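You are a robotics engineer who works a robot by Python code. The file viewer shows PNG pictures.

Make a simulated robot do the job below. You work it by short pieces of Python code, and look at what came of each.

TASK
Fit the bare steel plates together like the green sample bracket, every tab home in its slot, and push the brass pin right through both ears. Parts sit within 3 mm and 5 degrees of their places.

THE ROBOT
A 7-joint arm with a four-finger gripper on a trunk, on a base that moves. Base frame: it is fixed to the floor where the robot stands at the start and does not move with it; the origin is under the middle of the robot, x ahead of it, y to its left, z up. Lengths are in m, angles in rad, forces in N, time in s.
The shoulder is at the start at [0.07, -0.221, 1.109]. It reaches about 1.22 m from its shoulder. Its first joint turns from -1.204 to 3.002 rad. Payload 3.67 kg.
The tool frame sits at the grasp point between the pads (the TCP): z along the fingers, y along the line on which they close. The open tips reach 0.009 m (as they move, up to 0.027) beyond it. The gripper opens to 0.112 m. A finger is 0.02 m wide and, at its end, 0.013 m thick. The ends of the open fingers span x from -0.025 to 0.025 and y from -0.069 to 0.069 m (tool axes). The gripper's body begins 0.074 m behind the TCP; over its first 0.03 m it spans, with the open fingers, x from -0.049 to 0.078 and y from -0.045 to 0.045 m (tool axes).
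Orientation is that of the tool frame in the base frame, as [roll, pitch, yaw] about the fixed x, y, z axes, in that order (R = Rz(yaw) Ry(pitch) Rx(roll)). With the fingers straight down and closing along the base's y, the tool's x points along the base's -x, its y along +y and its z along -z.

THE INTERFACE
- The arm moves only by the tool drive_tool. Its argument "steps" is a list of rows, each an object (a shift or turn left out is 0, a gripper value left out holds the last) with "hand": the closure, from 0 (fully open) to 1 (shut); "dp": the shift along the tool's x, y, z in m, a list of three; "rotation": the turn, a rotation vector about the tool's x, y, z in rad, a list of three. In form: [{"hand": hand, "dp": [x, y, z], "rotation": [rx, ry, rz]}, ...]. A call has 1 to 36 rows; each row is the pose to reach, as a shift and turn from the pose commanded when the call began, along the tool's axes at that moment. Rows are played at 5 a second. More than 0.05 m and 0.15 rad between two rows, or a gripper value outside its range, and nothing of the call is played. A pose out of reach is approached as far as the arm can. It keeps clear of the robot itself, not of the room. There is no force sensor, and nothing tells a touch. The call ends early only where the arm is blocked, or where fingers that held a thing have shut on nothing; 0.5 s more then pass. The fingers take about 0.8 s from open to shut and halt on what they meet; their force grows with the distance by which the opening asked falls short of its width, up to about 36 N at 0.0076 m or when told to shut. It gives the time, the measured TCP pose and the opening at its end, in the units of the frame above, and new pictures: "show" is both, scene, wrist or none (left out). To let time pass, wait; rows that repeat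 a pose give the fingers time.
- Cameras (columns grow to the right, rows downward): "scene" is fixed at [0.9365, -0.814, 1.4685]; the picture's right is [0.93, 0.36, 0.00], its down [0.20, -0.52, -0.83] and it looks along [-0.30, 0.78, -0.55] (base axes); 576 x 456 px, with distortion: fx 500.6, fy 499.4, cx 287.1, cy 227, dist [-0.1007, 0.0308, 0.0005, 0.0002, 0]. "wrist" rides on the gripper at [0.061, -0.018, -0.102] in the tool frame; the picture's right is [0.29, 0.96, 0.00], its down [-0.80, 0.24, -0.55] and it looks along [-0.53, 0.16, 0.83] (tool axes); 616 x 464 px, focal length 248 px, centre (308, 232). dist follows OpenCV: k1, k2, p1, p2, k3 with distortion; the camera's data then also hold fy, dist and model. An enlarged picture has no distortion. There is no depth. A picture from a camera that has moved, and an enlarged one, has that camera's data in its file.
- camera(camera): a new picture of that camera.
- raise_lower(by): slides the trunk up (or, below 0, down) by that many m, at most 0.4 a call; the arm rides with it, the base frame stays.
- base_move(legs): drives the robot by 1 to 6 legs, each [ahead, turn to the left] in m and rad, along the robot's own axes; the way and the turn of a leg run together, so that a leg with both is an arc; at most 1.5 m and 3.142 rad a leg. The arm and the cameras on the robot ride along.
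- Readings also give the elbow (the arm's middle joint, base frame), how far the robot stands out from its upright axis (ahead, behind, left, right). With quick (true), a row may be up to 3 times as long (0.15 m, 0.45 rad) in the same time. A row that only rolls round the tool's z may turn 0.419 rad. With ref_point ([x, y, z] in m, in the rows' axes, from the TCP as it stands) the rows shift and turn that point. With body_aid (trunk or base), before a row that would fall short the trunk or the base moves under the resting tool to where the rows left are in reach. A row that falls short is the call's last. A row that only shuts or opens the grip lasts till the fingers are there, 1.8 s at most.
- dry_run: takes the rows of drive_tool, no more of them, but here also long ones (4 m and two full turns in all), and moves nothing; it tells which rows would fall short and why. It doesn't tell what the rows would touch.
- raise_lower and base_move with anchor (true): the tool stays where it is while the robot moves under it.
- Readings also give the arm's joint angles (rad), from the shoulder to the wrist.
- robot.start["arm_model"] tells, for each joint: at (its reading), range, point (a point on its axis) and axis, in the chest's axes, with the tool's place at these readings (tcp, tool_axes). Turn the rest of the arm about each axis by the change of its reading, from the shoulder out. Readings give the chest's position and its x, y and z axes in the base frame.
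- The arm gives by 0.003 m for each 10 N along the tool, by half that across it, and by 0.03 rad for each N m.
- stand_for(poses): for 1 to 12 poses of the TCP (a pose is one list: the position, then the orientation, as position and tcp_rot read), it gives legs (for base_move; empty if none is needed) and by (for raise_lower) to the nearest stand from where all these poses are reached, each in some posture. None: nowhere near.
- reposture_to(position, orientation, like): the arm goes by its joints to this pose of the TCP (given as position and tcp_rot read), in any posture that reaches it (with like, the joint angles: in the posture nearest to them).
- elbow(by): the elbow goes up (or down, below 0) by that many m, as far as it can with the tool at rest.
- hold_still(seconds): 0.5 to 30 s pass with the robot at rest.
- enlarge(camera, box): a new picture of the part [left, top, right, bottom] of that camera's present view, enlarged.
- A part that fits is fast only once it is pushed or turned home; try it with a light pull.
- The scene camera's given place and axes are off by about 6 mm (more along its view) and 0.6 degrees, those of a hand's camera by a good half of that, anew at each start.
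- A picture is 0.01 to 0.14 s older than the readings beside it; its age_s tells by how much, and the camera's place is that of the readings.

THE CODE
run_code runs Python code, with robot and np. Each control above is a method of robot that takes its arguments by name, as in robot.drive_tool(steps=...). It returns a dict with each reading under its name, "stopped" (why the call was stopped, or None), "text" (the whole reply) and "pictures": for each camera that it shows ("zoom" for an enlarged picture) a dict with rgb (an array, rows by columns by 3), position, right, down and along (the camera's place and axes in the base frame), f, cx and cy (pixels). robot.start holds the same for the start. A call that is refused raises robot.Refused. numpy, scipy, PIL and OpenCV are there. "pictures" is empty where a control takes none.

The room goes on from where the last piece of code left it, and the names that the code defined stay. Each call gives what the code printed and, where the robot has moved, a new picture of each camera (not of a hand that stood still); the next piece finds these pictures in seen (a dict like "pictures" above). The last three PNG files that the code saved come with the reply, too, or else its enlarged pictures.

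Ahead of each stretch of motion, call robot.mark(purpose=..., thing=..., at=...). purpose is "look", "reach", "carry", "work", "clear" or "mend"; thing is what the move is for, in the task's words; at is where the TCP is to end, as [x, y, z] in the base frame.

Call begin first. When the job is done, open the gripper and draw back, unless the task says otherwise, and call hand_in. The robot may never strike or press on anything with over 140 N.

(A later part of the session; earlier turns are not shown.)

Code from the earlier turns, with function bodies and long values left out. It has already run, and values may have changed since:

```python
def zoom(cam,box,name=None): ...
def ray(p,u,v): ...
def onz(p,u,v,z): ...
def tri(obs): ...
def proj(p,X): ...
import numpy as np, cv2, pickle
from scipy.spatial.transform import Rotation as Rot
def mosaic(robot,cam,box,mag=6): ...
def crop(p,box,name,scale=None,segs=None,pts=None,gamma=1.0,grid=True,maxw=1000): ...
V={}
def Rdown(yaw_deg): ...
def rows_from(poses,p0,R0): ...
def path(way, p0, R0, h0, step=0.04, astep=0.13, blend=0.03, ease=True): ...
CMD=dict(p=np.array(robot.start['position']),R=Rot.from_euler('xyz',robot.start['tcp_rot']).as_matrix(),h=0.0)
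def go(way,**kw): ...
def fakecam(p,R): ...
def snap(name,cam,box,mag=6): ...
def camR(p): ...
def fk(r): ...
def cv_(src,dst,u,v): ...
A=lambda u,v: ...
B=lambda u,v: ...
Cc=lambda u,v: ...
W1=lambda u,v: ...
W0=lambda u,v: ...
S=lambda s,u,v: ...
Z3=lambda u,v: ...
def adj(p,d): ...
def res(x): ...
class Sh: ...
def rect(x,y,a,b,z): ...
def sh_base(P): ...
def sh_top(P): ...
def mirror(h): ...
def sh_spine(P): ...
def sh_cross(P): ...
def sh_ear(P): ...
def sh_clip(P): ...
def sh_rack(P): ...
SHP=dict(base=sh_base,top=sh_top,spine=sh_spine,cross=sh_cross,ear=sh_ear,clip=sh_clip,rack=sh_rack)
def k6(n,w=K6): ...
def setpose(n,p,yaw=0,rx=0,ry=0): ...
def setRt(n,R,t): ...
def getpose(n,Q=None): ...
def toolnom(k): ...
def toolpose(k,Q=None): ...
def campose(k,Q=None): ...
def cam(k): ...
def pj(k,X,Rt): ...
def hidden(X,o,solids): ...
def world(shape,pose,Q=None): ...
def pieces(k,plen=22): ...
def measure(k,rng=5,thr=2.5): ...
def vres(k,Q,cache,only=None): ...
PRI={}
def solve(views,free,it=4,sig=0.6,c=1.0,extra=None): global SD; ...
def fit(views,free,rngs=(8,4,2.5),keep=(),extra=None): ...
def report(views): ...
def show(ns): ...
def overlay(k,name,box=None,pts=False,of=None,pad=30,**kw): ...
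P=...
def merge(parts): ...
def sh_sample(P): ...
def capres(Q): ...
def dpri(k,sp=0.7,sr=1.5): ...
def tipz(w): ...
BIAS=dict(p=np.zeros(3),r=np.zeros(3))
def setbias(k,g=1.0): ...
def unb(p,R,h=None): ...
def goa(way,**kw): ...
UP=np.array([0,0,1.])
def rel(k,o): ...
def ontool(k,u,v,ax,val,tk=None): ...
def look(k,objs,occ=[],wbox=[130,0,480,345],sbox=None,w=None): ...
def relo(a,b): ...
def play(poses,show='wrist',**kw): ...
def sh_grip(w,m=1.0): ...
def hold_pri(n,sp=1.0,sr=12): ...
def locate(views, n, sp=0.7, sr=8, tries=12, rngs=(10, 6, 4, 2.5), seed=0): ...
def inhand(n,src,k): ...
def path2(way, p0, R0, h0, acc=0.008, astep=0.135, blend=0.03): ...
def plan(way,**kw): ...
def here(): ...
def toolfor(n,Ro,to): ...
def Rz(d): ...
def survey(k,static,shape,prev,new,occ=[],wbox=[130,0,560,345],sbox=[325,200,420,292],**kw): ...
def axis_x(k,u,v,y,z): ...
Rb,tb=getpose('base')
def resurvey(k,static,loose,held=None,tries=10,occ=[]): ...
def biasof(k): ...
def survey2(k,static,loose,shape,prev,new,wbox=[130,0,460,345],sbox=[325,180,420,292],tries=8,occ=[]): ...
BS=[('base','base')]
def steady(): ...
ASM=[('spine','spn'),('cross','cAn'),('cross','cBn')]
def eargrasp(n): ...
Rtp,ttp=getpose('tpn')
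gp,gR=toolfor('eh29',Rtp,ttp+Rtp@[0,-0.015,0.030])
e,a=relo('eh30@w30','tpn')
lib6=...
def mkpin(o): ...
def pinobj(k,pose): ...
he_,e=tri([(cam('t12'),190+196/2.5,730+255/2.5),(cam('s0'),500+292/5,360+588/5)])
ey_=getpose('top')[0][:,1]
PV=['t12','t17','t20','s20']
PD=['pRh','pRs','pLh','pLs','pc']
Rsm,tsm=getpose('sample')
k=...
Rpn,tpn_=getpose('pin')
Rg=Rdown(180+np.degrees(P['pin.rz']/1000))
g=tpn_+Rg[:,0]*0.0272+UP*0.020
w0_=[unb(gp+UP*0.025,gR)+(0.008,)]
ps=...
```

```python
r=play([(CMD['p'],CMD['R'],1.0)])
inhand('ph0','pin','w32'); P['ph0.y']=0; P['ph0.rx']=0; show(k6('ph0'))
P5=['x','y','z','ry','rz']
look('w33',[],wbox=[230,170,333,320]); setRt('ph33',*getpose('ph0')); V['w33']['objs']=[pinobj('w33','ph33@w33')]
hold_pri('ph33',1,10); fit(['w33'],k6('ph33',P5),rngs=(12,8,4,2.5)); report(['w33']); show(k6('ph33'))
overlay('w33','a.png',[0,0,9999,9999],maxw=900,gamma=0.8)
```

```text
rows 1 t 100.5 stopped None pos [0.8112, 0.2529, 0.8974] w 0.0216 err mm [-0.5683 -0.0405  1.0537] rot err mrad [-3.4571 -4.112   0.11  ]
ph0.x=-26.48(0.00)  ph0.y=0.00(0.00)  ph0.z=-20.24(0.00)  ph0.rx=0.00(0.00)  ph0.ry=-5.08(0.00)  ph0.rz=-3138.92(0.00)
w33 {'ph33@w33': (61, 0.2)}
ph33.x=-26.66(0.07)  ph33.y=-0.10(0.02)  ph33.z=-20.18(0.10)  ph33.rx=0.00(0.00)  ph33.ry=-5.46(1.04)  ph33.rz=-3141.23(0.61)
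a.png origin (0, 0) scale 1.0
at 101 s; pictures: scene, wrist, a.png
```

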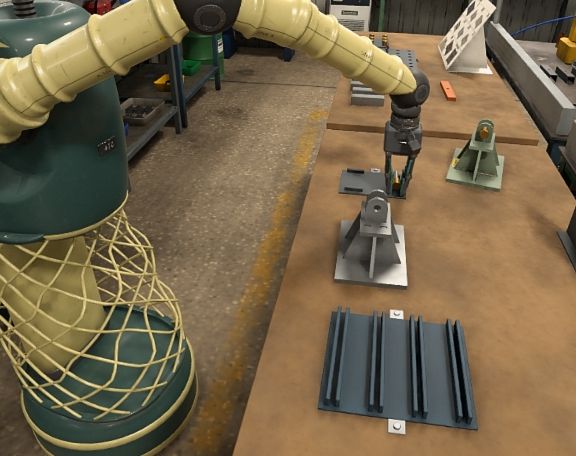

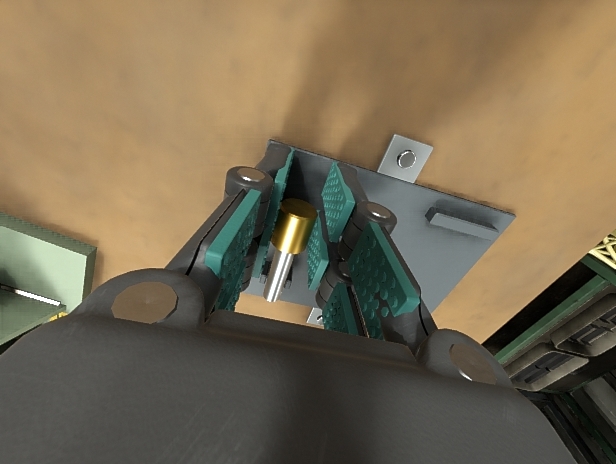

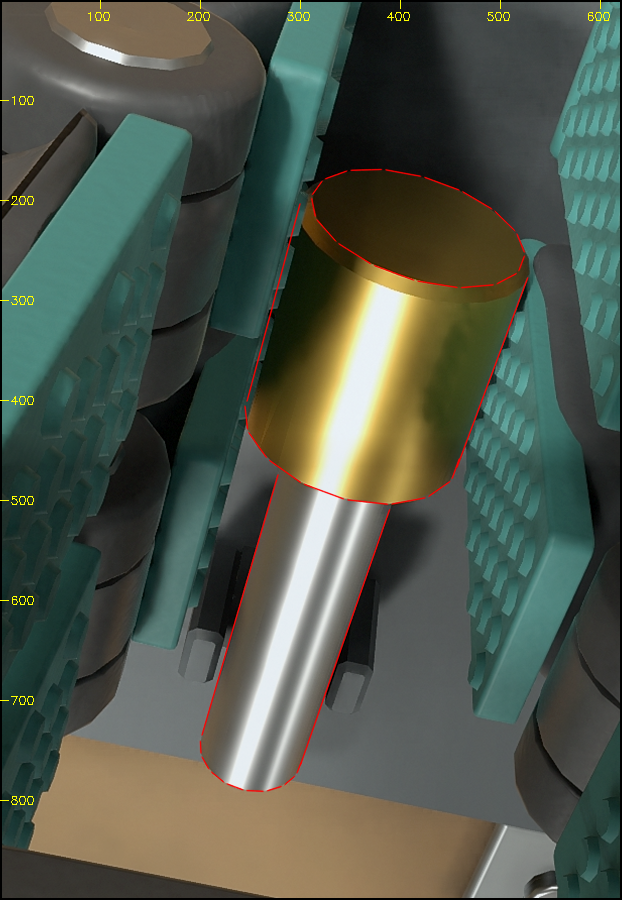

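```python
ha,hb=getpose('eA')[1],getpose('eB')[1]; Rpin=Rb@Rz(90.2); ax=Rpin[:,0]
home=hb-ax*0.003; home[2]=tb[2]+0.1079
gp,gR=toolfor('ph33',Rpin,home)
robot.mark(purpose='carry',thing='brass pin',at=(gp-ax*0.056).tolist())
p,R=here()
w0_=[unb(p+UP*0.014,R)+(0.006,),unb(p+UP*0.045,R)+(0.02,)]
BIAS['p']=np.array([-0.0007,0.0007,0.0007]);BIAS['r']=np.array([-0.0015,-0.0005,-0.0005])
ps=path2(w0_+[unb(gp+ax*0.13+Rb[:,0]*0.02+UP*0.05,gR)+(0.035,),unb(gp-ax*0.072+UP*0.05,gR)+(0.035,),unb(gp-ax*0.068,gR)+(0.012,),unb(gp-ax*0.056,gR)+(0.005,)],CMD['p'],CMD['R'],CMD['h'],acc=0.006,blend=0.022); r=play(ps)
def psurvey(k,prev,new,wbox=[150,60,440,345],sbox=[325,180,420,257]):
    s='s'+k[1:]; setRt(new,*getpose(prev)); look(k,BS,wbox=wbox,sbox=sbox); vs=[k,s]
    LO=[('top','tpn'),('ear','eA'),('ear','eB')]
    for v in vs: V[v]['occ']=ASM+LO+[pinobj(v,new+'@'+k)]
    fit([k],k6('d'+k),rngs=(20,12,8,4,2.5))
    for v in vs: V[v].update(objs=BS+LO+[pinobj(v,new+'@'+k)],occ=list(ASM))
    for n in ('tpn','eB','eA',new): locate(vs,n,tries=6,sp=0.4,sr=6)
    P[new+'.rx']=0
    for v in vs: pinobj(v,new+'@'+k)
    fit(vs,k6('d'+k)+k6(new,P5)+k6('tpn')+k6('eA')+k6('eB'),rngs=(2.5,2.5)); report(vs); show(k6('d'+k)); show(k6(new)); print('bias',*biasof(k))
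    for n in ('tpn','eB','eA',new+'@'+k): print(n,relo(n,'base'))
    R,t=getpose(new+'@'+k)
    for n in ('eB','eA'):
        h=getpose(n)[1]; s_=(h-t)@R[:,0]; print(n,'pin axis - hole (mm)',Rb.T@(t+R[:,0]*s_-h)*1000,'shoulder to face',s_*1000-3)
psurvey('w34','ph33','ph34',sbox=[325,180,420,292])
overlay('w34','a.png',[0,0,9999,9999],maxw=1100,gamma=0.8);overlay('s34','b.png',[0,0,9999,9999],maxw=1000,gamma=0.8)
```

```text
rows 25 t 105.9 stopped None pos [0.8311, -0.1019, 0.9968] w 0.0216 err mm [-1.0901  1.4335  1.5948] rot err mrad [-4.6303 -2.7974  3.0886]
locate tpn 16.7 18
locate eB 22.1 32
locate eA 4.8 6
locate ph34 64.6 88
w34 {'base': (103, 0.05), 'tpn': (16, 0.04), 'eB': (15, 0.13), 'ph34@w34': (62, 0.24)}
s34 {'base': (79, 0.21), 'tpn': (1, 0.0), 'eA': (5, 0.29), 'eB': (16, 0.26), 'ph34@w34': (27, 0.17)}
dw34.x=-0.88(0.08)  dw34.y=1.16(0.07)  dw34.z=-0.89(0.07)  dw34.rx=-0.65(0.54)  dw34.ry=0.14(0.55)  dw34.rz=-0.28(0.25)
ph34.x=-26.73(0.06)  ph34.y=-0.09(0.02)  ph34.z=-20.29(0.08)  ph34.rx=0.00(0.00)  ph34.ry=-5.94(1.01)  ph34.rz=-3140.70(0.60)
bias [-1.1468  1.296   1.6019] [-4.0921 -2.3641  0.0315]
tpn (array([-0.0142,  0.1024, 78.2328]), array([-0.095 ,  0.0025,  0.0798]))
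eB (array([ -0.1892, -14.5773, 107.9747]), array([0.6772, 0.3856, 0.7465]))
eA (array([ -0.4071,  15.6421, 107.8519]), array([0.0838, 0.1038, 0.0604]))
ph34@w34 (array([ -0.2764, -73.1267, 108.615 ]), array([-0.0734,  0.1401, 90.2608]))
eB pin axis - hole (mm) [-0.3537 -0.0004  0.4971] shoulder to face 55.54974676599024
eA pin axis - hole (mm) [-0.2733  0.0001  0.5461] shoulder to face 85.76997975055707
a.png origin (0, 0) scale 0.6307
b.png origin (0, 0) scale 1.4728
at 106 s; pictures: scene, wrist, a.png, b.png
```

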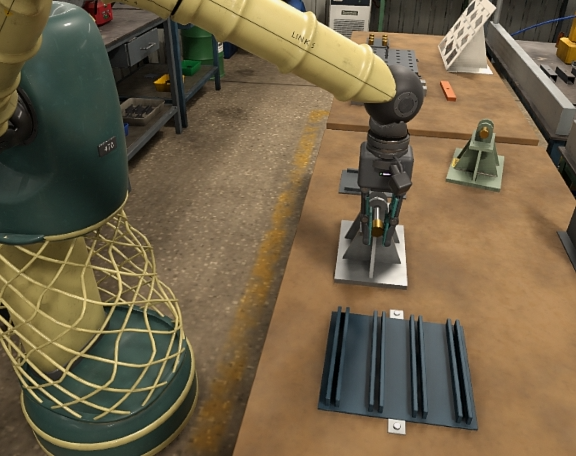

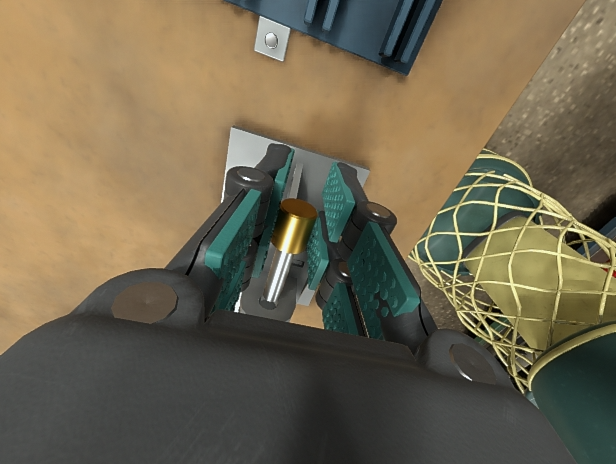

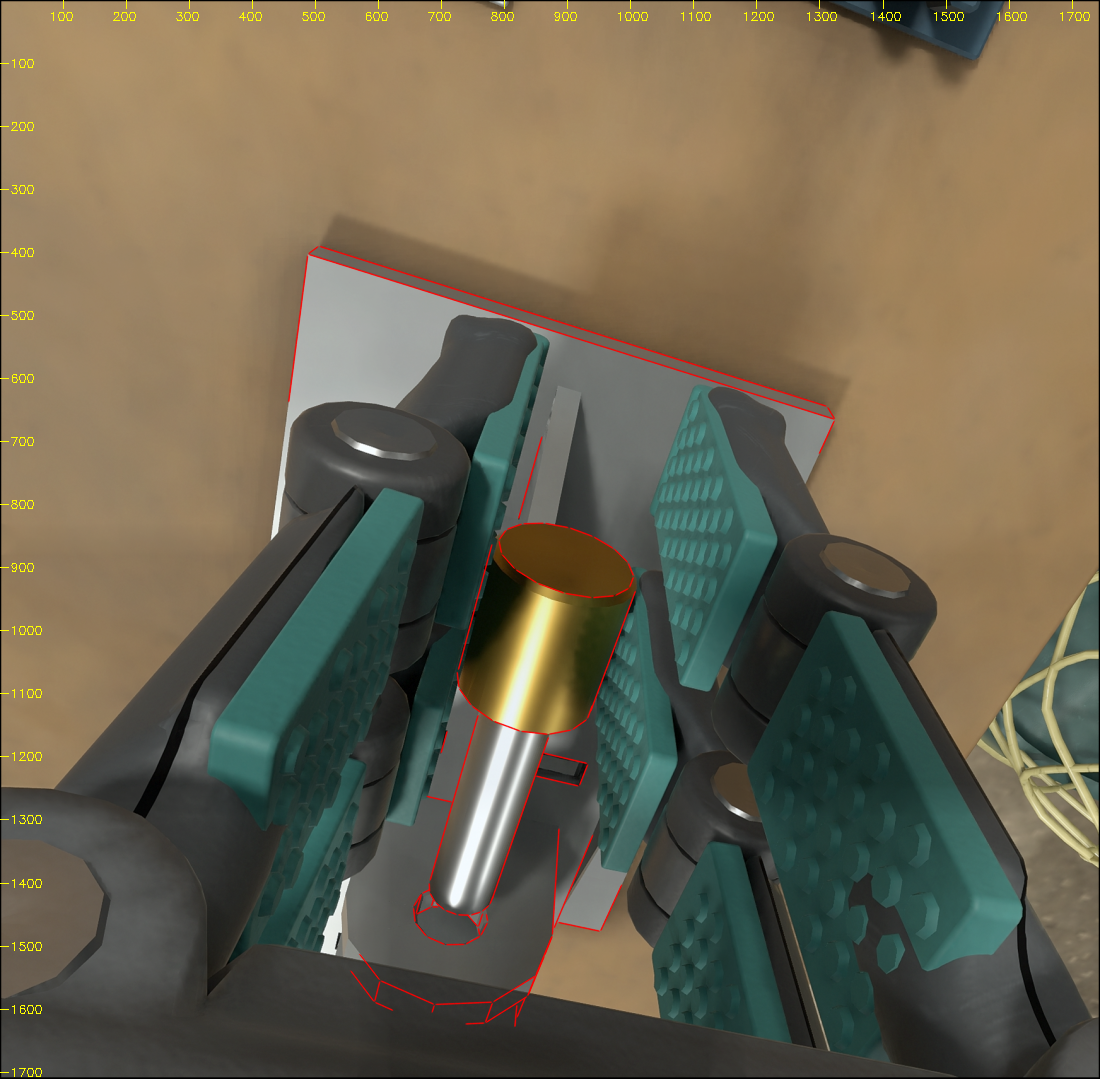

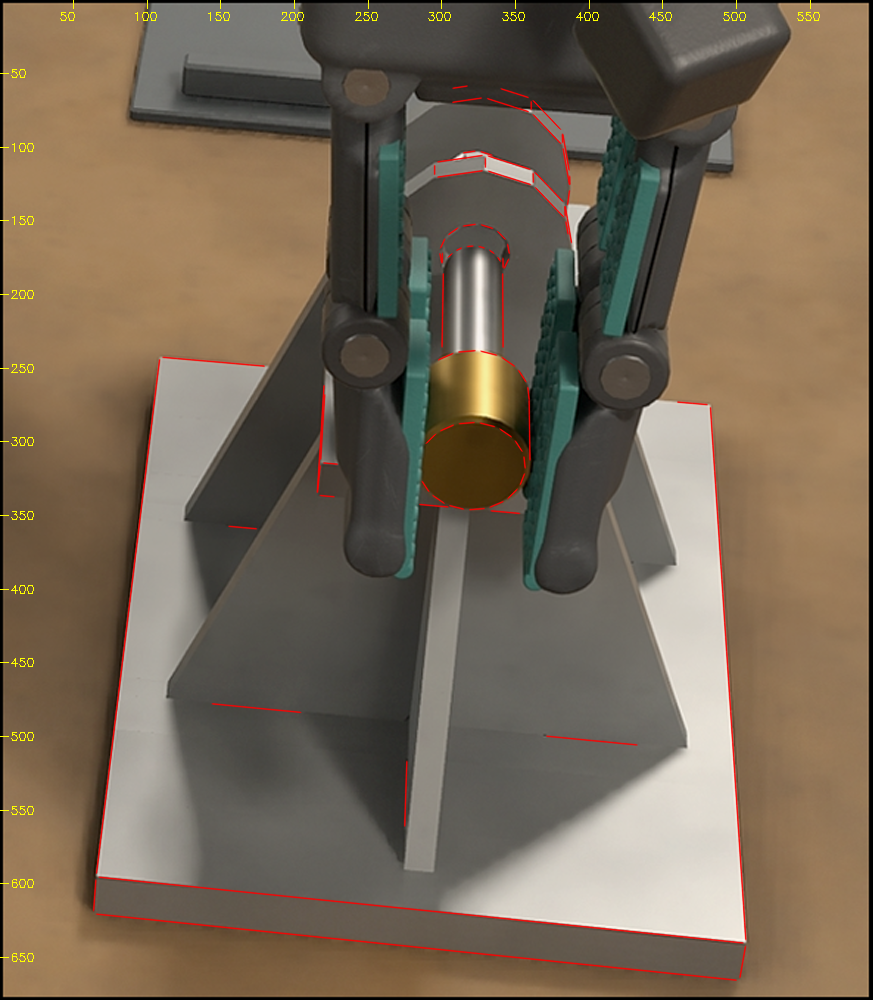

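```python
setbias('w34',0.7)
home=tb+Rb@[-0.00022,-0.0177,0.1079]
gp,gR=toolfor('ph34',Rpin,home)
robot.mark(purpose='work',thing='brass pin',at=gp.tolist())
r=play([unb(gp-ax*d,gR) for d in (0.0535,0.051,0.049,0.047,0.045)])
psurvey('w35','ph34','ph35',wbox=[180,60,440,345])
overlay('w35','a.png',[300,700,1100,1600],maxw=900,gamma=0.8);overlay('s35','b.png',[180,30,480,420],maxw=900,gamma=0.8)
```

```text
bias w34 [-1.1468  1.296   1.6019] [-4.0921 -2.3641  0.0315]
rows 5 t 107.2 stopped None pos [0.83, -0.0932, 0.9956] w 0.0216 err mm [-0.15   -0.2477  0.9043] rot err mrad [ 3.8047 -1.9195  3.9773]
locate tpn 11.1 12
locate eB 45.5 58
locate eA 7.5 8
locate ph35 53.3 70
w35 {'base': (107, 0.06), 'tpn': (9, 0.05), 'eA': (1, 0.0), 'eB': (41, 0.17), 'ph35@w35': (50, 0.2)}
s35 {'base': (24, 0.09), 'tpn': (1, 0.03), 'eA': (6, 0.08), 'eB': (14, 0.28), 'ph35@w35': (18, 0.17)}
dw35.x=-0.59(0.09)  dw35.y=0.56(0.07)  dw35.z=0.10(0.06)  dw35.rx=0.73(0.54)  dw35.ry=-0.20(0.60)  dw35.rz=-0.91(0.27)
ph35.x=-26.68(0.06)  ph35.y=-0.09(0.02)  ph35.z=-20.19(0.09)  ph35.rx=0.00(0.00)  ph35.ry=-6.92(1.64)  ph35.rz=-3140.88(0.69)
bias [-0.2797  0.8092  1.3327] [1.0946 0.8701 1.5816]
tpn (array([-0.1092,  0.5464, 77.6851]), array([-0.3553, -0.0266,  0.3542]))
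eB (array([ -0.0577, -14.4554, 107.7591]), array([0.6908, 0.3229, 0.4798]))
eA (array([ -0.351 ,  15.4834, 107.8677]), array([0.1297, 0.0666, 0.0379]))
ph35@w35 (array([  0.5135, -63.102 , 108.138 ]), array([ 0.0975, -0.335 , 90.2875]))
eB pin axis - hole (mm) [ 0.3271 -0.0022  0.6634] shoulder to face 45.64576826864879
eA pin axis - hole (mm) [ 0.4702 -0.0019  0.7298] shoulder to face 75.58574764807106
a.png origin (300, 700) scale 1.0
b.png origin (180, 30) scale 2.3077
at 107 s; pictures: scene, wrist, a.png, b.png
```

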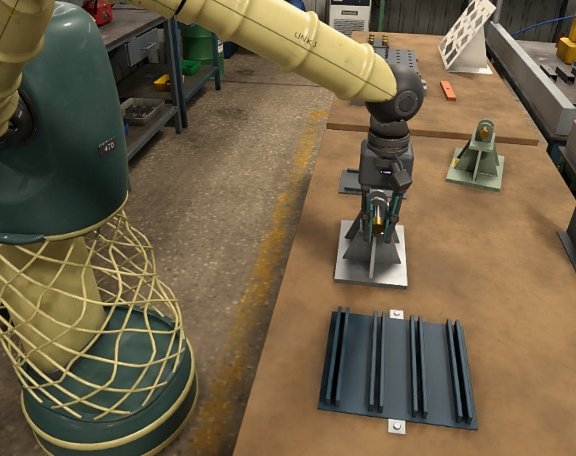

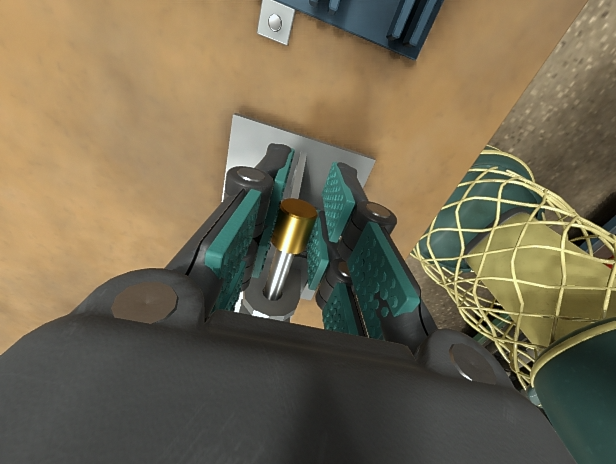

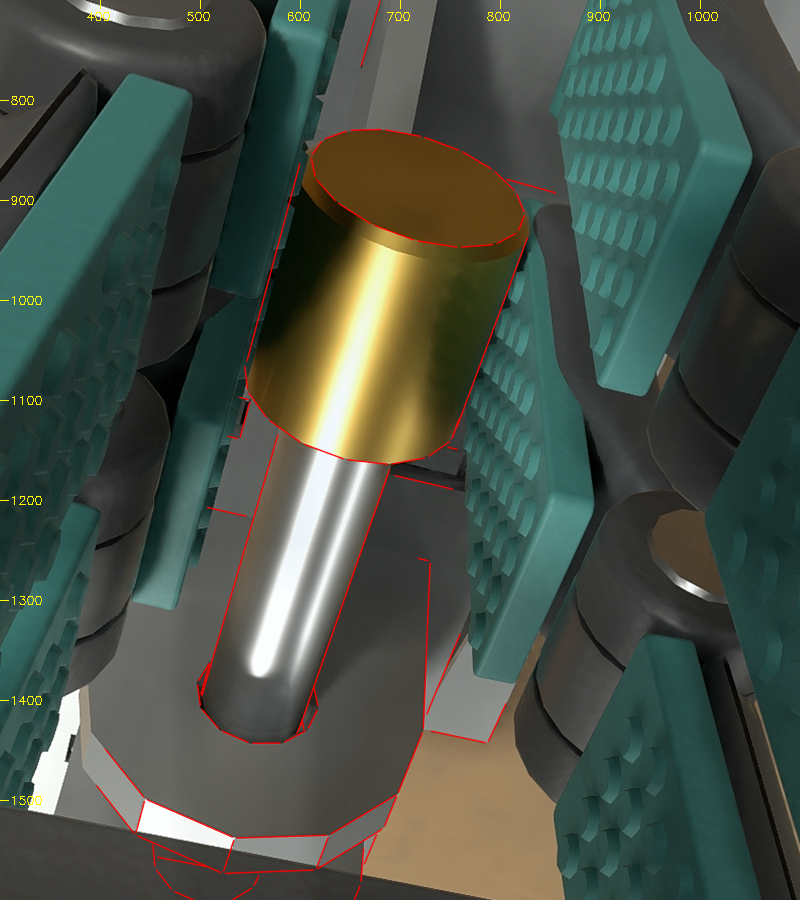

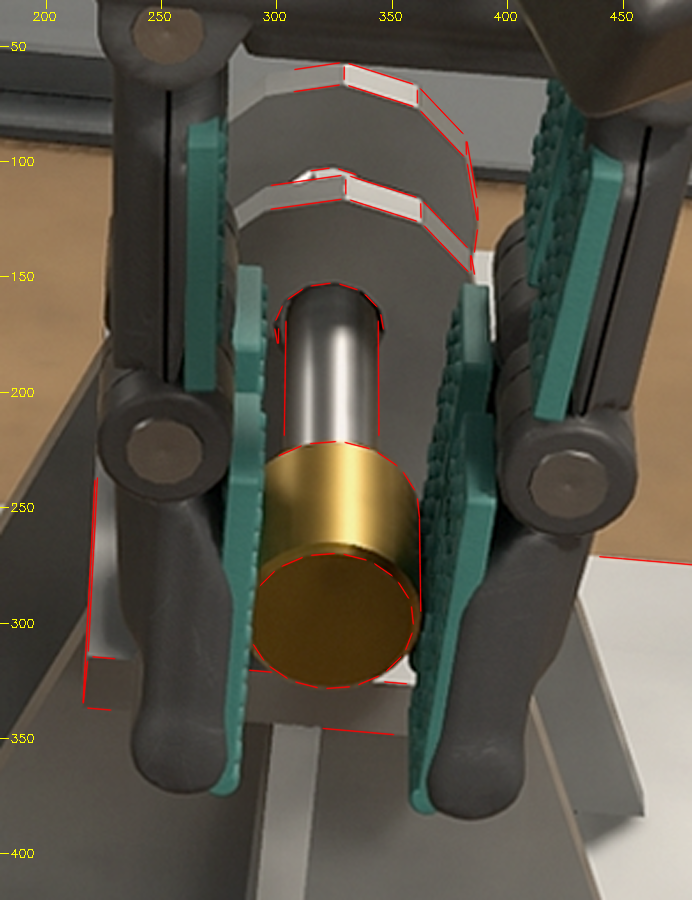

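```python
setbias('w35',0.5); BIAS['p'][2]+=0.00015
gp,gR=toolfor('ph34',Rpin,home)
r=play([unb(gp-ax*d,gR) for d in (0.042,0.038,0.033,0.028,0.024,0.021)])
psurvey('w36','ph34','ph36',wbox=[180,40,440,345])
overlay('w36','a.png',[300,820,1100,1720],maxw=900,gamma=0.8);overlay('s36','b.png',[180,30,480,420],maxw=900,gamma=0.8)
```

```text
bias w35 [-0.2797  0.8092  1.3327] [1.0946 0.8701 1.5816]
rows 6 t 108.8 stopped None pos [0.8253, -0.0684, 0.9946] w 0.0216 err mm [0.4862 0.9185 0.055 ] rot err mrad [6.7768 0.6055 4.8347]
locate tpn 25.9 27
locate eB 47.4 61
locate eA 21.0 28
locate ph36 44.0 60
w36 {'base': (121, 0.04), 'tpn': (18, 0.05), 'eA': (19, 0.07), 'eB': (46, 0.13), 'ph36@w36': (42, 0.16)}
s36 {'base': (24, 0.09), 'tpn': (8, 0.1), 'eA': (8, 0.16), 'eB': (12, 0.32), 'ph36@w36': (16, 0.26)}
dw36.x=-0.57(0.09)  dw36.y=1.15(0.12)  dw36.z=-0.12(0.05)  dw36.rx=0.92(0.94)  dw36.ry=0.50(0.67)  dw36.rz=-0.76(0.23)
ph36.x=-26.74(0.06)  ph36.y=-0.08(0.03)  ph36.z=-20.31(0.08)  ph36.rx=0.00(0.00)  ph36.ry=-5.46(0.91)  ph36.rz=-3140.67(0.92)
bias [-0.1415  1.0216  0.9441] [3.9177 1.3893 2.1365]
tpn (array([-0.1402,  0.4358, 78.1385]), array([ 0.0942, -0.1338,  0.1359]))
eB (array([ -0.1054, -14.2861, 107.9862]), array([0.5019, 0.0547, 0.3336]))
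eA (array([ -0.4175,  15.3306, 107.9961]), array([0.0378, 0.014 , 0.0021]))
ph36@w36 (array([  0.3173, -38.6328, 107.4848]), array([ 0.0444, -0.2768, 90.2825]))
eB pin axis - hole (mm) [ 0.3026  0.0033 -0.3838] shoulder to face 21.350678270304968
eA pin axis - hole (mm) [ 0.4687  0.0035 -0.2507] shoulder to face 50.968219613249204
a.png origin (300, 820) scale 1.0
b.png origin (180, 30) scale 2.3077
at 109 s; pictures: scene, wrist, a.png, b.png
```

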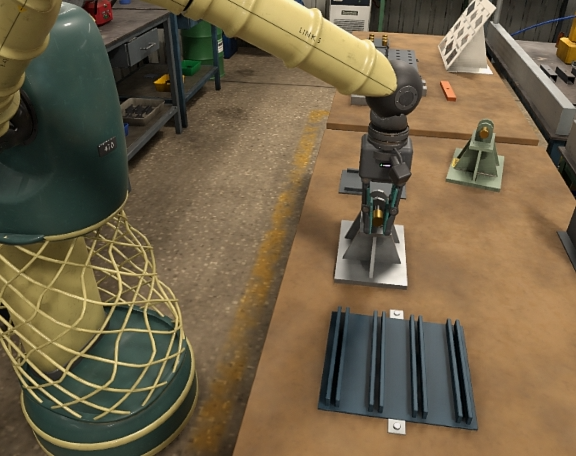

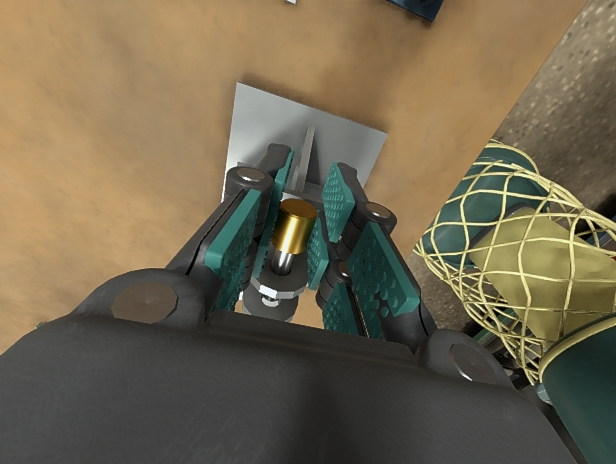

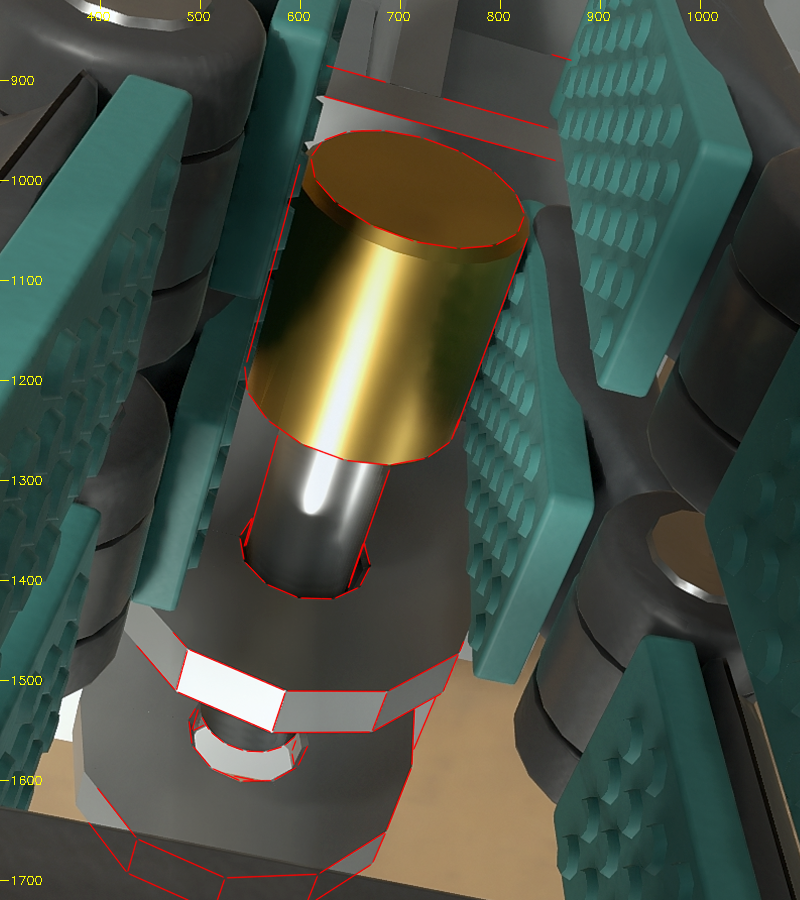

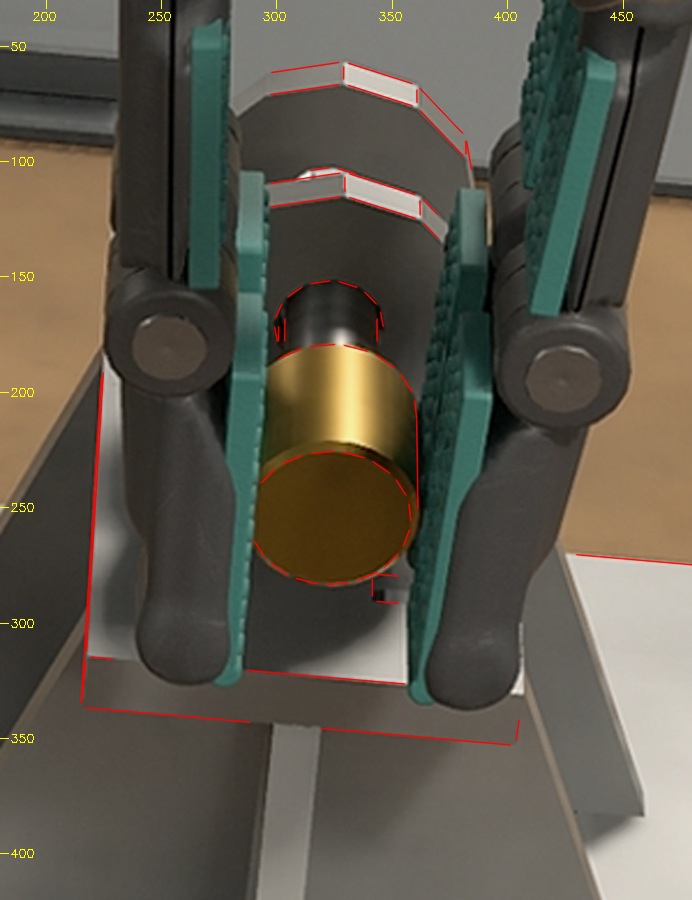

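```python
setbias('w36',0.5)
home=tb+Rb@[-0.00025,-0.0173,0.1077]
gp,gR=toolfor('ph34',Rpin,home)
r=play([unb(gp-ax*d,gR) for d in (0.0198,0.018,0.016,0.014)])
psurvey('w37','ph34','ph37',wbox=[180,40,440,345]); k='37'
e,a=relo('eA','base'); e2,_=relo('ph37@w37','base')
if abs(e[1]-15.45)<0.8 and e2[1]>-32.3:
    setbias('w37',0.4)
    r=play([unb(gp-ax*d,gR) for d in (0.011,0.007,0.0035,0.0012,0.0)])
    psurvey('w38','ph34','ph38',wbox=[180,20,440,345]); k='38'
overlay('w'+k,'a.png',[300,900,1100,1800],maxw=900,gamma=0.8);overlay('s'+k,'b.png',[180,30,480,420],maxw=900,gamma=0.8)
```

```text
bias w36 [-0.1415  1.0216  0.9441] [3.9177 1.3893 2.1365]
rows 4 t 110.0 stopped None pos [0.8233, -0.0616, 0.9967] w 0.0216 err mm [0.2989 0.5138 2.086 ] rot err mrad [-1.9249  1.3914  5.5263]
locate tpn 27.3 31
locate eB 42.9 52
locate eA 36.4 46
locate ph37 43.3 57
w37 {'base': (128, 0.05), 'tpn': (16, 0.02), 'eA': (38, 0.17), 'eB': (38, 0.15), 'ph37@w37': (42, 0.18)}
s37 {'base': (24, 0.1), 'tpn': (12, 0.08), 'eA': (6, 0.06), 'eB': (12, 0.13), 'ph37@w37': (15, 0.14)}
dw37.x=-0.38(0.09)  dw37.y=0.19(0.12)  dw37.z=0.42(0.05)  dw37.rx=1.30(0.93)  dw37.ry=0.23(0.65)  dw37.rz=-1.72(0.22)
ph37.x=-26.66(0.06)  ph37.y=-0.06(0.02)  ph37.z=-20.15(0.09)  ph37.rx=0.00(0.00)  ph37.ry=-6.76(1.67)  ph37.rz=-3141.03(0.80)
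bias [-0.1891  0.1702  1.1462] [-0.4785 -0.1577  3.319 ]
tpn (array([-0.067 ,  0.4807, 78.0415]), array([-0.0152,  0.0122,  0.2672]))
eB (array([ -0.1075, -14.839 , 108.1742]), array([ 1.1325, -0.0042,  0.1811]))
eA (array([ -0.444 ,  15.6396, 107.8515]), array([0.398 , 0.1166, 0.0709]))
ph37@w37 (array([ -0.1844, -32.2585, 107.719 ]), array([-0.0125,  0.0655, 90.2895]))
eB pin axis - hole (mm) [-0.1649 -0.0014 -0.4752] shoulder to face 14.418383074477738
eA pin axis - hole (mm) [ 0.0176 -0.0001 -0.1873] shoulder to face 44.898636993068685
bias w37 [-0.1891  0.1702  1.1462] [-0.4785 -0.1577  3.319 ]
rows 5 t 111.5 stopped None pos [0.8194, -0.0478, 0.9955] w 0.0216 err mm [-0.6202  0.2884  0.8592] rot err mrad [-0.7204  1.5579  6.2837]
locate tpn 32.7 40
locate eB 29.8 33
locate eA 12.3 26
locate ph38 24.9 35
w38 {'base': (54, 0.03), 'tpn': (17, 0.21), 'eA': (23, 0.31), 'eB': (27, 0.08), 'ph38@w38': (25, 0.2)}
s38 {'base': (24, 0.09), 'tpn': (20, 0.17), 'eA': (3, 0.39), 'eB': (6, 0.21), 'ph38@w38': (10, 0.55)}
dw38.x=0.46(0.11)  dw38.y=0.75(0.17)  dw38.z=1.46(0.05)  dw38.rx=0.42(1.14)  dw38.ry=-0.61(0.78)  dw38.rz=0.47(0.50)
ph38.x=-26.80(0.11)  ph38.y=-0.09(0.03)  ph38.z=-20.47(0.24)  ph38.rx=0.00(0.00)  ph38.ry=-4.78(2.50)  ph38.rz=-3141.60(1.07)
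bias [-0.6585  1.1419  1.3827] [ 0.1007 -1.1597  2.357 ]
tpn (array([-0.219 ,  0.5172, 78.2484]), array([0.2557, 0.0732, 0.4789]))
eB (array([ -0.2175, -14.283 , 107.9662]), array([ 0.3974, -0.0657,  0.1348]))
eA (array([ -0.3953,  14.4794, 107.9401]), array([-3.0336, -0.9401, -0.185 ]))
ph38@w38 (array([ -0.4715, -16.7044, 107.6957]), array([-0.0708,  0.113 , 90.158 ]))
eB pin axis - hole (mm) [-0.2606 -0.0013 -0.2753] shoulder to face -0.5797795441664229
eA pin axis - hole (mm) [-0.1622 -0.0011 -0.3059] shoulder to face 28.182975612775344
a.png origin (300, 900) scale 1.0
b.png origin (180, 30) scale 2.3077
at 112 s; pictures: scene, wrist, a.png, b.png
```

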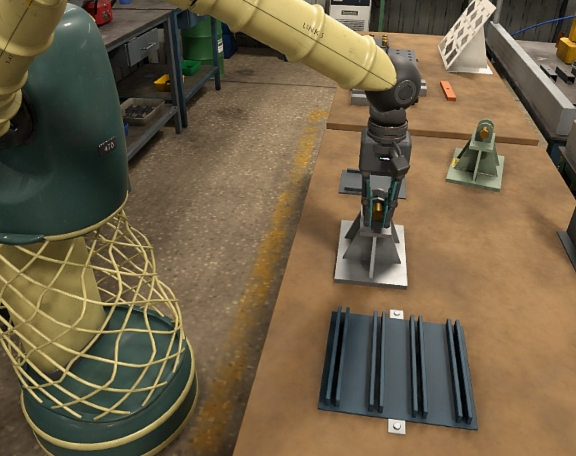

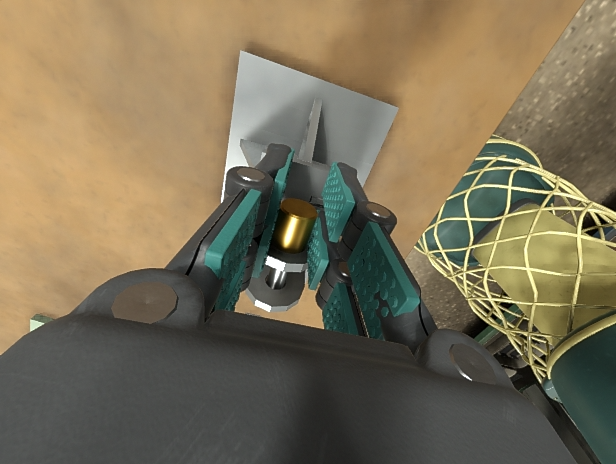

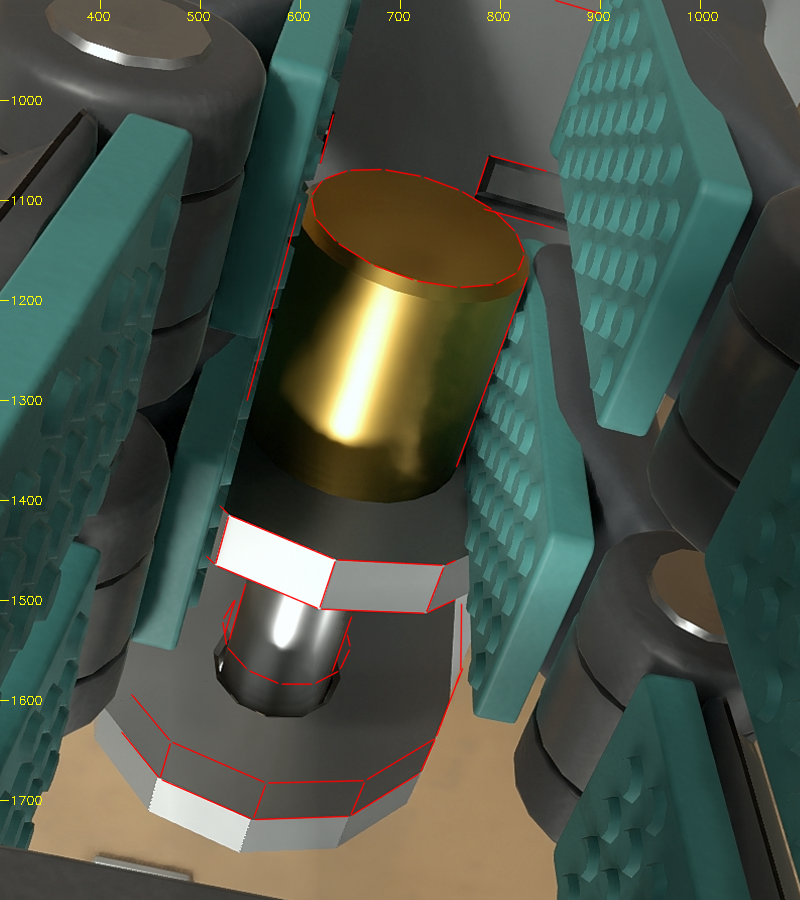

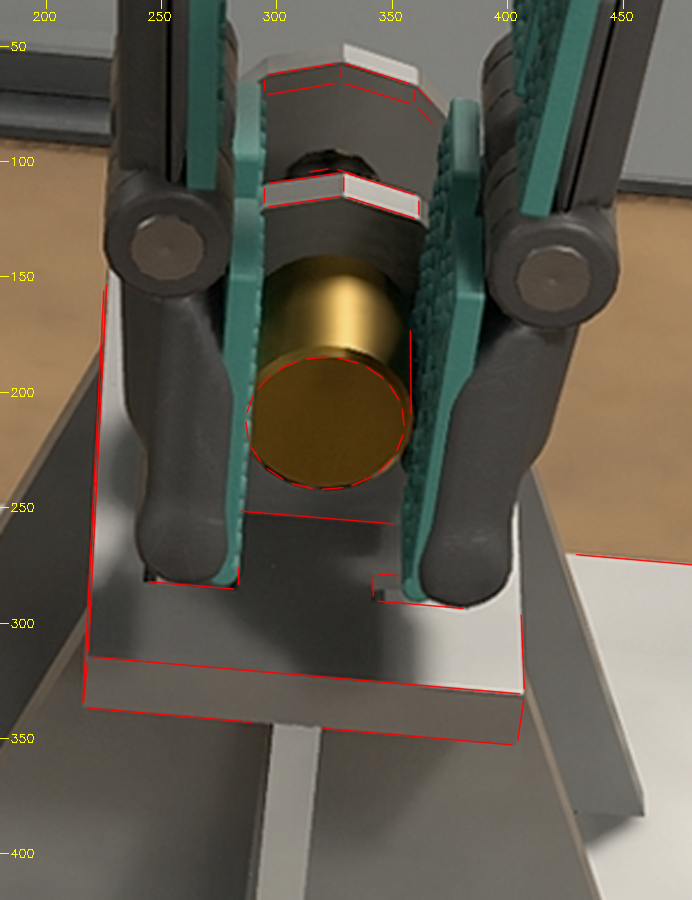

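```python
def earscan(k,n,y0,angles=(-6,-4.5,-3,-1.5,0,1.5,3),vs=None):
    vs=vs or [k,'s'+k[1:]]; best=None
    for a in angles:
        Ra=Rot.from_euler('x',a,degrees=True).as_matrix()
        setRt(n,Rb@Ra,tb+Rb@(np.array([-0.0003,y0,0.078+0.003*abs(np.radians(a))])+Ra@[0,0,0.030]))
        import io,contextlib
        with contextlib.redirect_stdout(io.StringIO()): locate(vs,n,tries=3,sp=0.3,sr=5)
        rr=np.concatenate([v for kk in vs for o,v in vres(kk,P,{}).items() if o[1]==n]+[np.zeros(0)]); sc=np.exp(-0.5*(rr/0.4)**2).sum()
        if best is None or sc>best[0]: best=(sc,len(rr),getpose(n))
    setRt(n,*best[2]); hold_pri(n,2,20)
    for kk in vs: measure(kk,2.5)
    print(n,round(best[0],1),best[1],relo(n,'base'))
earscan('w38','eA',0.0155)
R,t=getpose('ph38@w38'); h=getpose('eA')[1]; s_=(h-t)@R[:,0]; print(Rb.T@(t+R[:,0]*s_-h)*1000)
overlay('w38','a.png',[300,1300,900,1800],maxw=900,gamma=0.7);overlay('s38','b.png',[230,30,430,230],maxw=900,gamma=0.7)
```

```text
eA 47.1 57 (array([ -0.447 ,  19.1483, 107.9833]), array([-5.7297,  0.1059,  0.3229]))
[-0.1233 -0.001  -0.3584]
a.png origin (300, 1300) scale 1.5
b.png origin (230, 30) scale 4.5
at 112 s; pictures: a.png, b.png
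```

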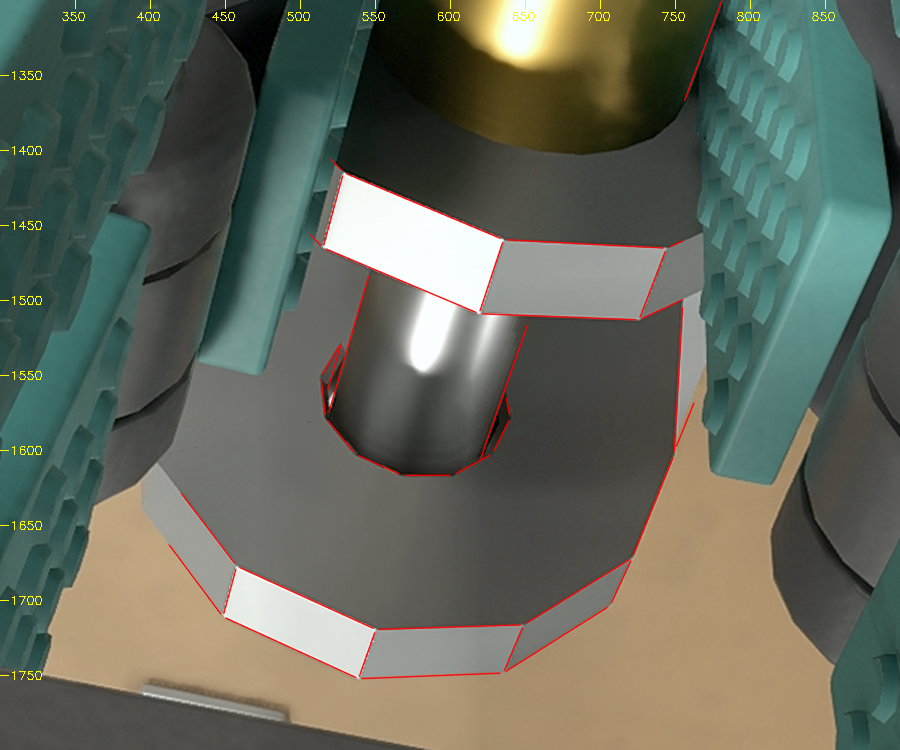

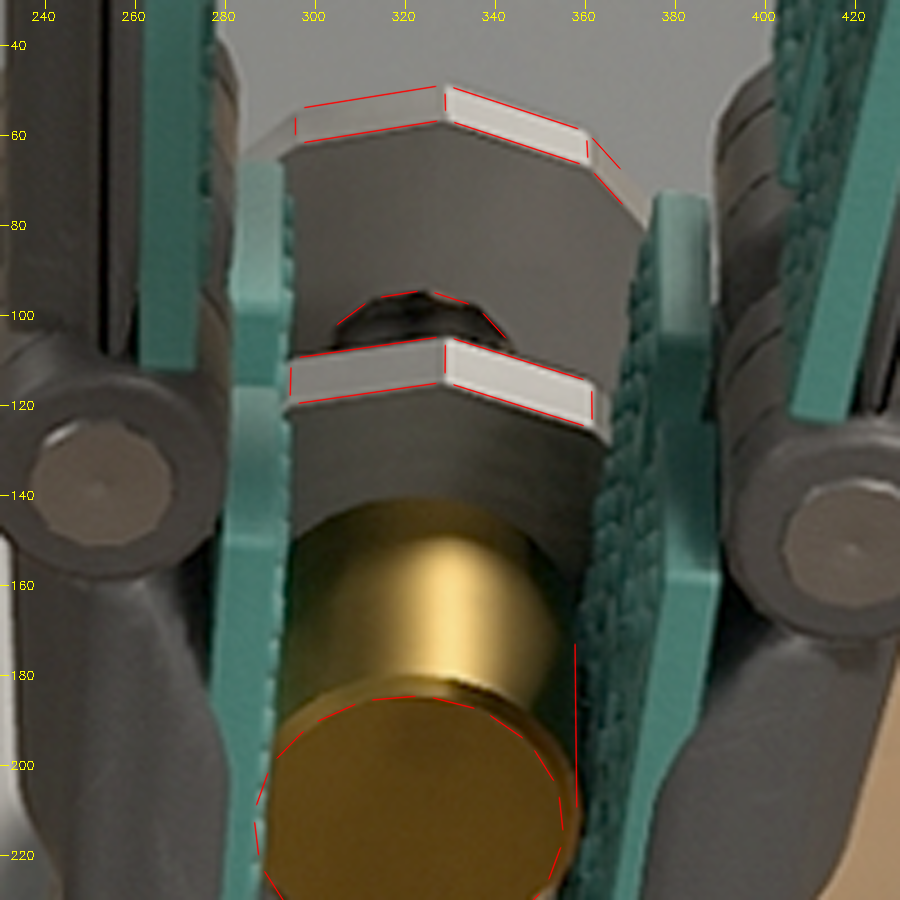

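```python
robot.mark(purpose='mend',thing='brass pin and far ear',at=(gp+UP*0.0005-ax*0.0005).tolist())
r=play([(CMD['p']+UP*0.0005-ax*0.0005,CMD['R'],None)])
eA_t=getpose('eA')
psurvey('w39','ph34','ph39',wbox=[180,20,440,345]); k='39'
earscan('w39','eA',0.0155)
R,t=getpose('ph39@w39'); h=getpose('eA')[1]; s_=(h-t)@R[:,0]; print(Rb.T@(t+R[:,0]*s_-h)*1000)
overlay('w'+k,'a.png',[300,1300,900,1800],maxw=800,gamma=0.7);overlay('s'+k,'b.png',[230,30,430,230],maxw=800,gamma=0.7)
```

```text
rows 1 t 111.9 stopped None pos [0.8196, -0.0481, 0.9957] w 0.0216 err mm [-0.5238  0.4776  0.5592] rot err mrad [-2.677   1.1436  6.282 ]
locate tpn 30.3 40
locate eB 27.8 32
locate eA 8.4 21
locate ph39 39.8 52
w39 {'base': (47, 0.07), 'tpn': (17, 0.16), 'eA': (18, 0.4), 'eB': (27, 0.09), 'ph39@w39': (35, 0.15)}
s39 {'base': (24, 0.09), 'tpn': (20, 0.11), 'eA': (1, 0.23), 'eB': (5, 0.14), 'ph39@w39': (17, 0.2)}
dw39.x=-0.80(0.11)  dw39.y=-0.54(0.16)  dw39.z=-0.16(0.06)  dw39.rx=0.60(1.12)  dw39.ry=-1.93(0.76)  dw39.rz=0.67(0.63)
ph39.x=-26.72(0.07)  ph39.y=-0.09(0.03)  ph39.z=-20.27(0.11)  ph39.rx=0.00(0.00)  ph39.ry=-6.28(1.87)  ph39.rz=-3140.85(0.89)
bias [-0.9334  1.2808  1.1686] [-4.1455 -0.68    2.9639]
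tpn (array([-0.1167,  0.5931, 78.1903]), array([0.2526, 0.1051, 0.4747]))
eB (array([ -0.3354, -14.3656, 107.9931]), array([ 0.686 , -0.2865,  0.0838]))
eA (array([ -0.9847,  18.9361, 108.135 ]), array([-3.2038,  1.8143,  1.8051]))
ph39@w39 (array([ -0.7592, -17.1783, 108.0716]), array([ 0.0065,  0.2599, 90.2364]))
eB pin axis - hole (mm) [-0.4354 -0.0015  0.0657] shoulder to face -0.18866996488555499
eA pin axis - hole (mm) [ 0.0765 -0.0007 -0.2273] shoulder to face 33.11443148288767
eA 40.8 51 (array([ -0.5223,  14.9062, 107.8983]), array([2.0869, 0.0235, 0.4358]))
[-0.3692 -0.0014  0.0277]
a.png origin (300, 1300) scale 1.3333
b.png origin (230, 30) scale 4.0
at 112 s; pictures: scene, wrist, a.png, b.png
```

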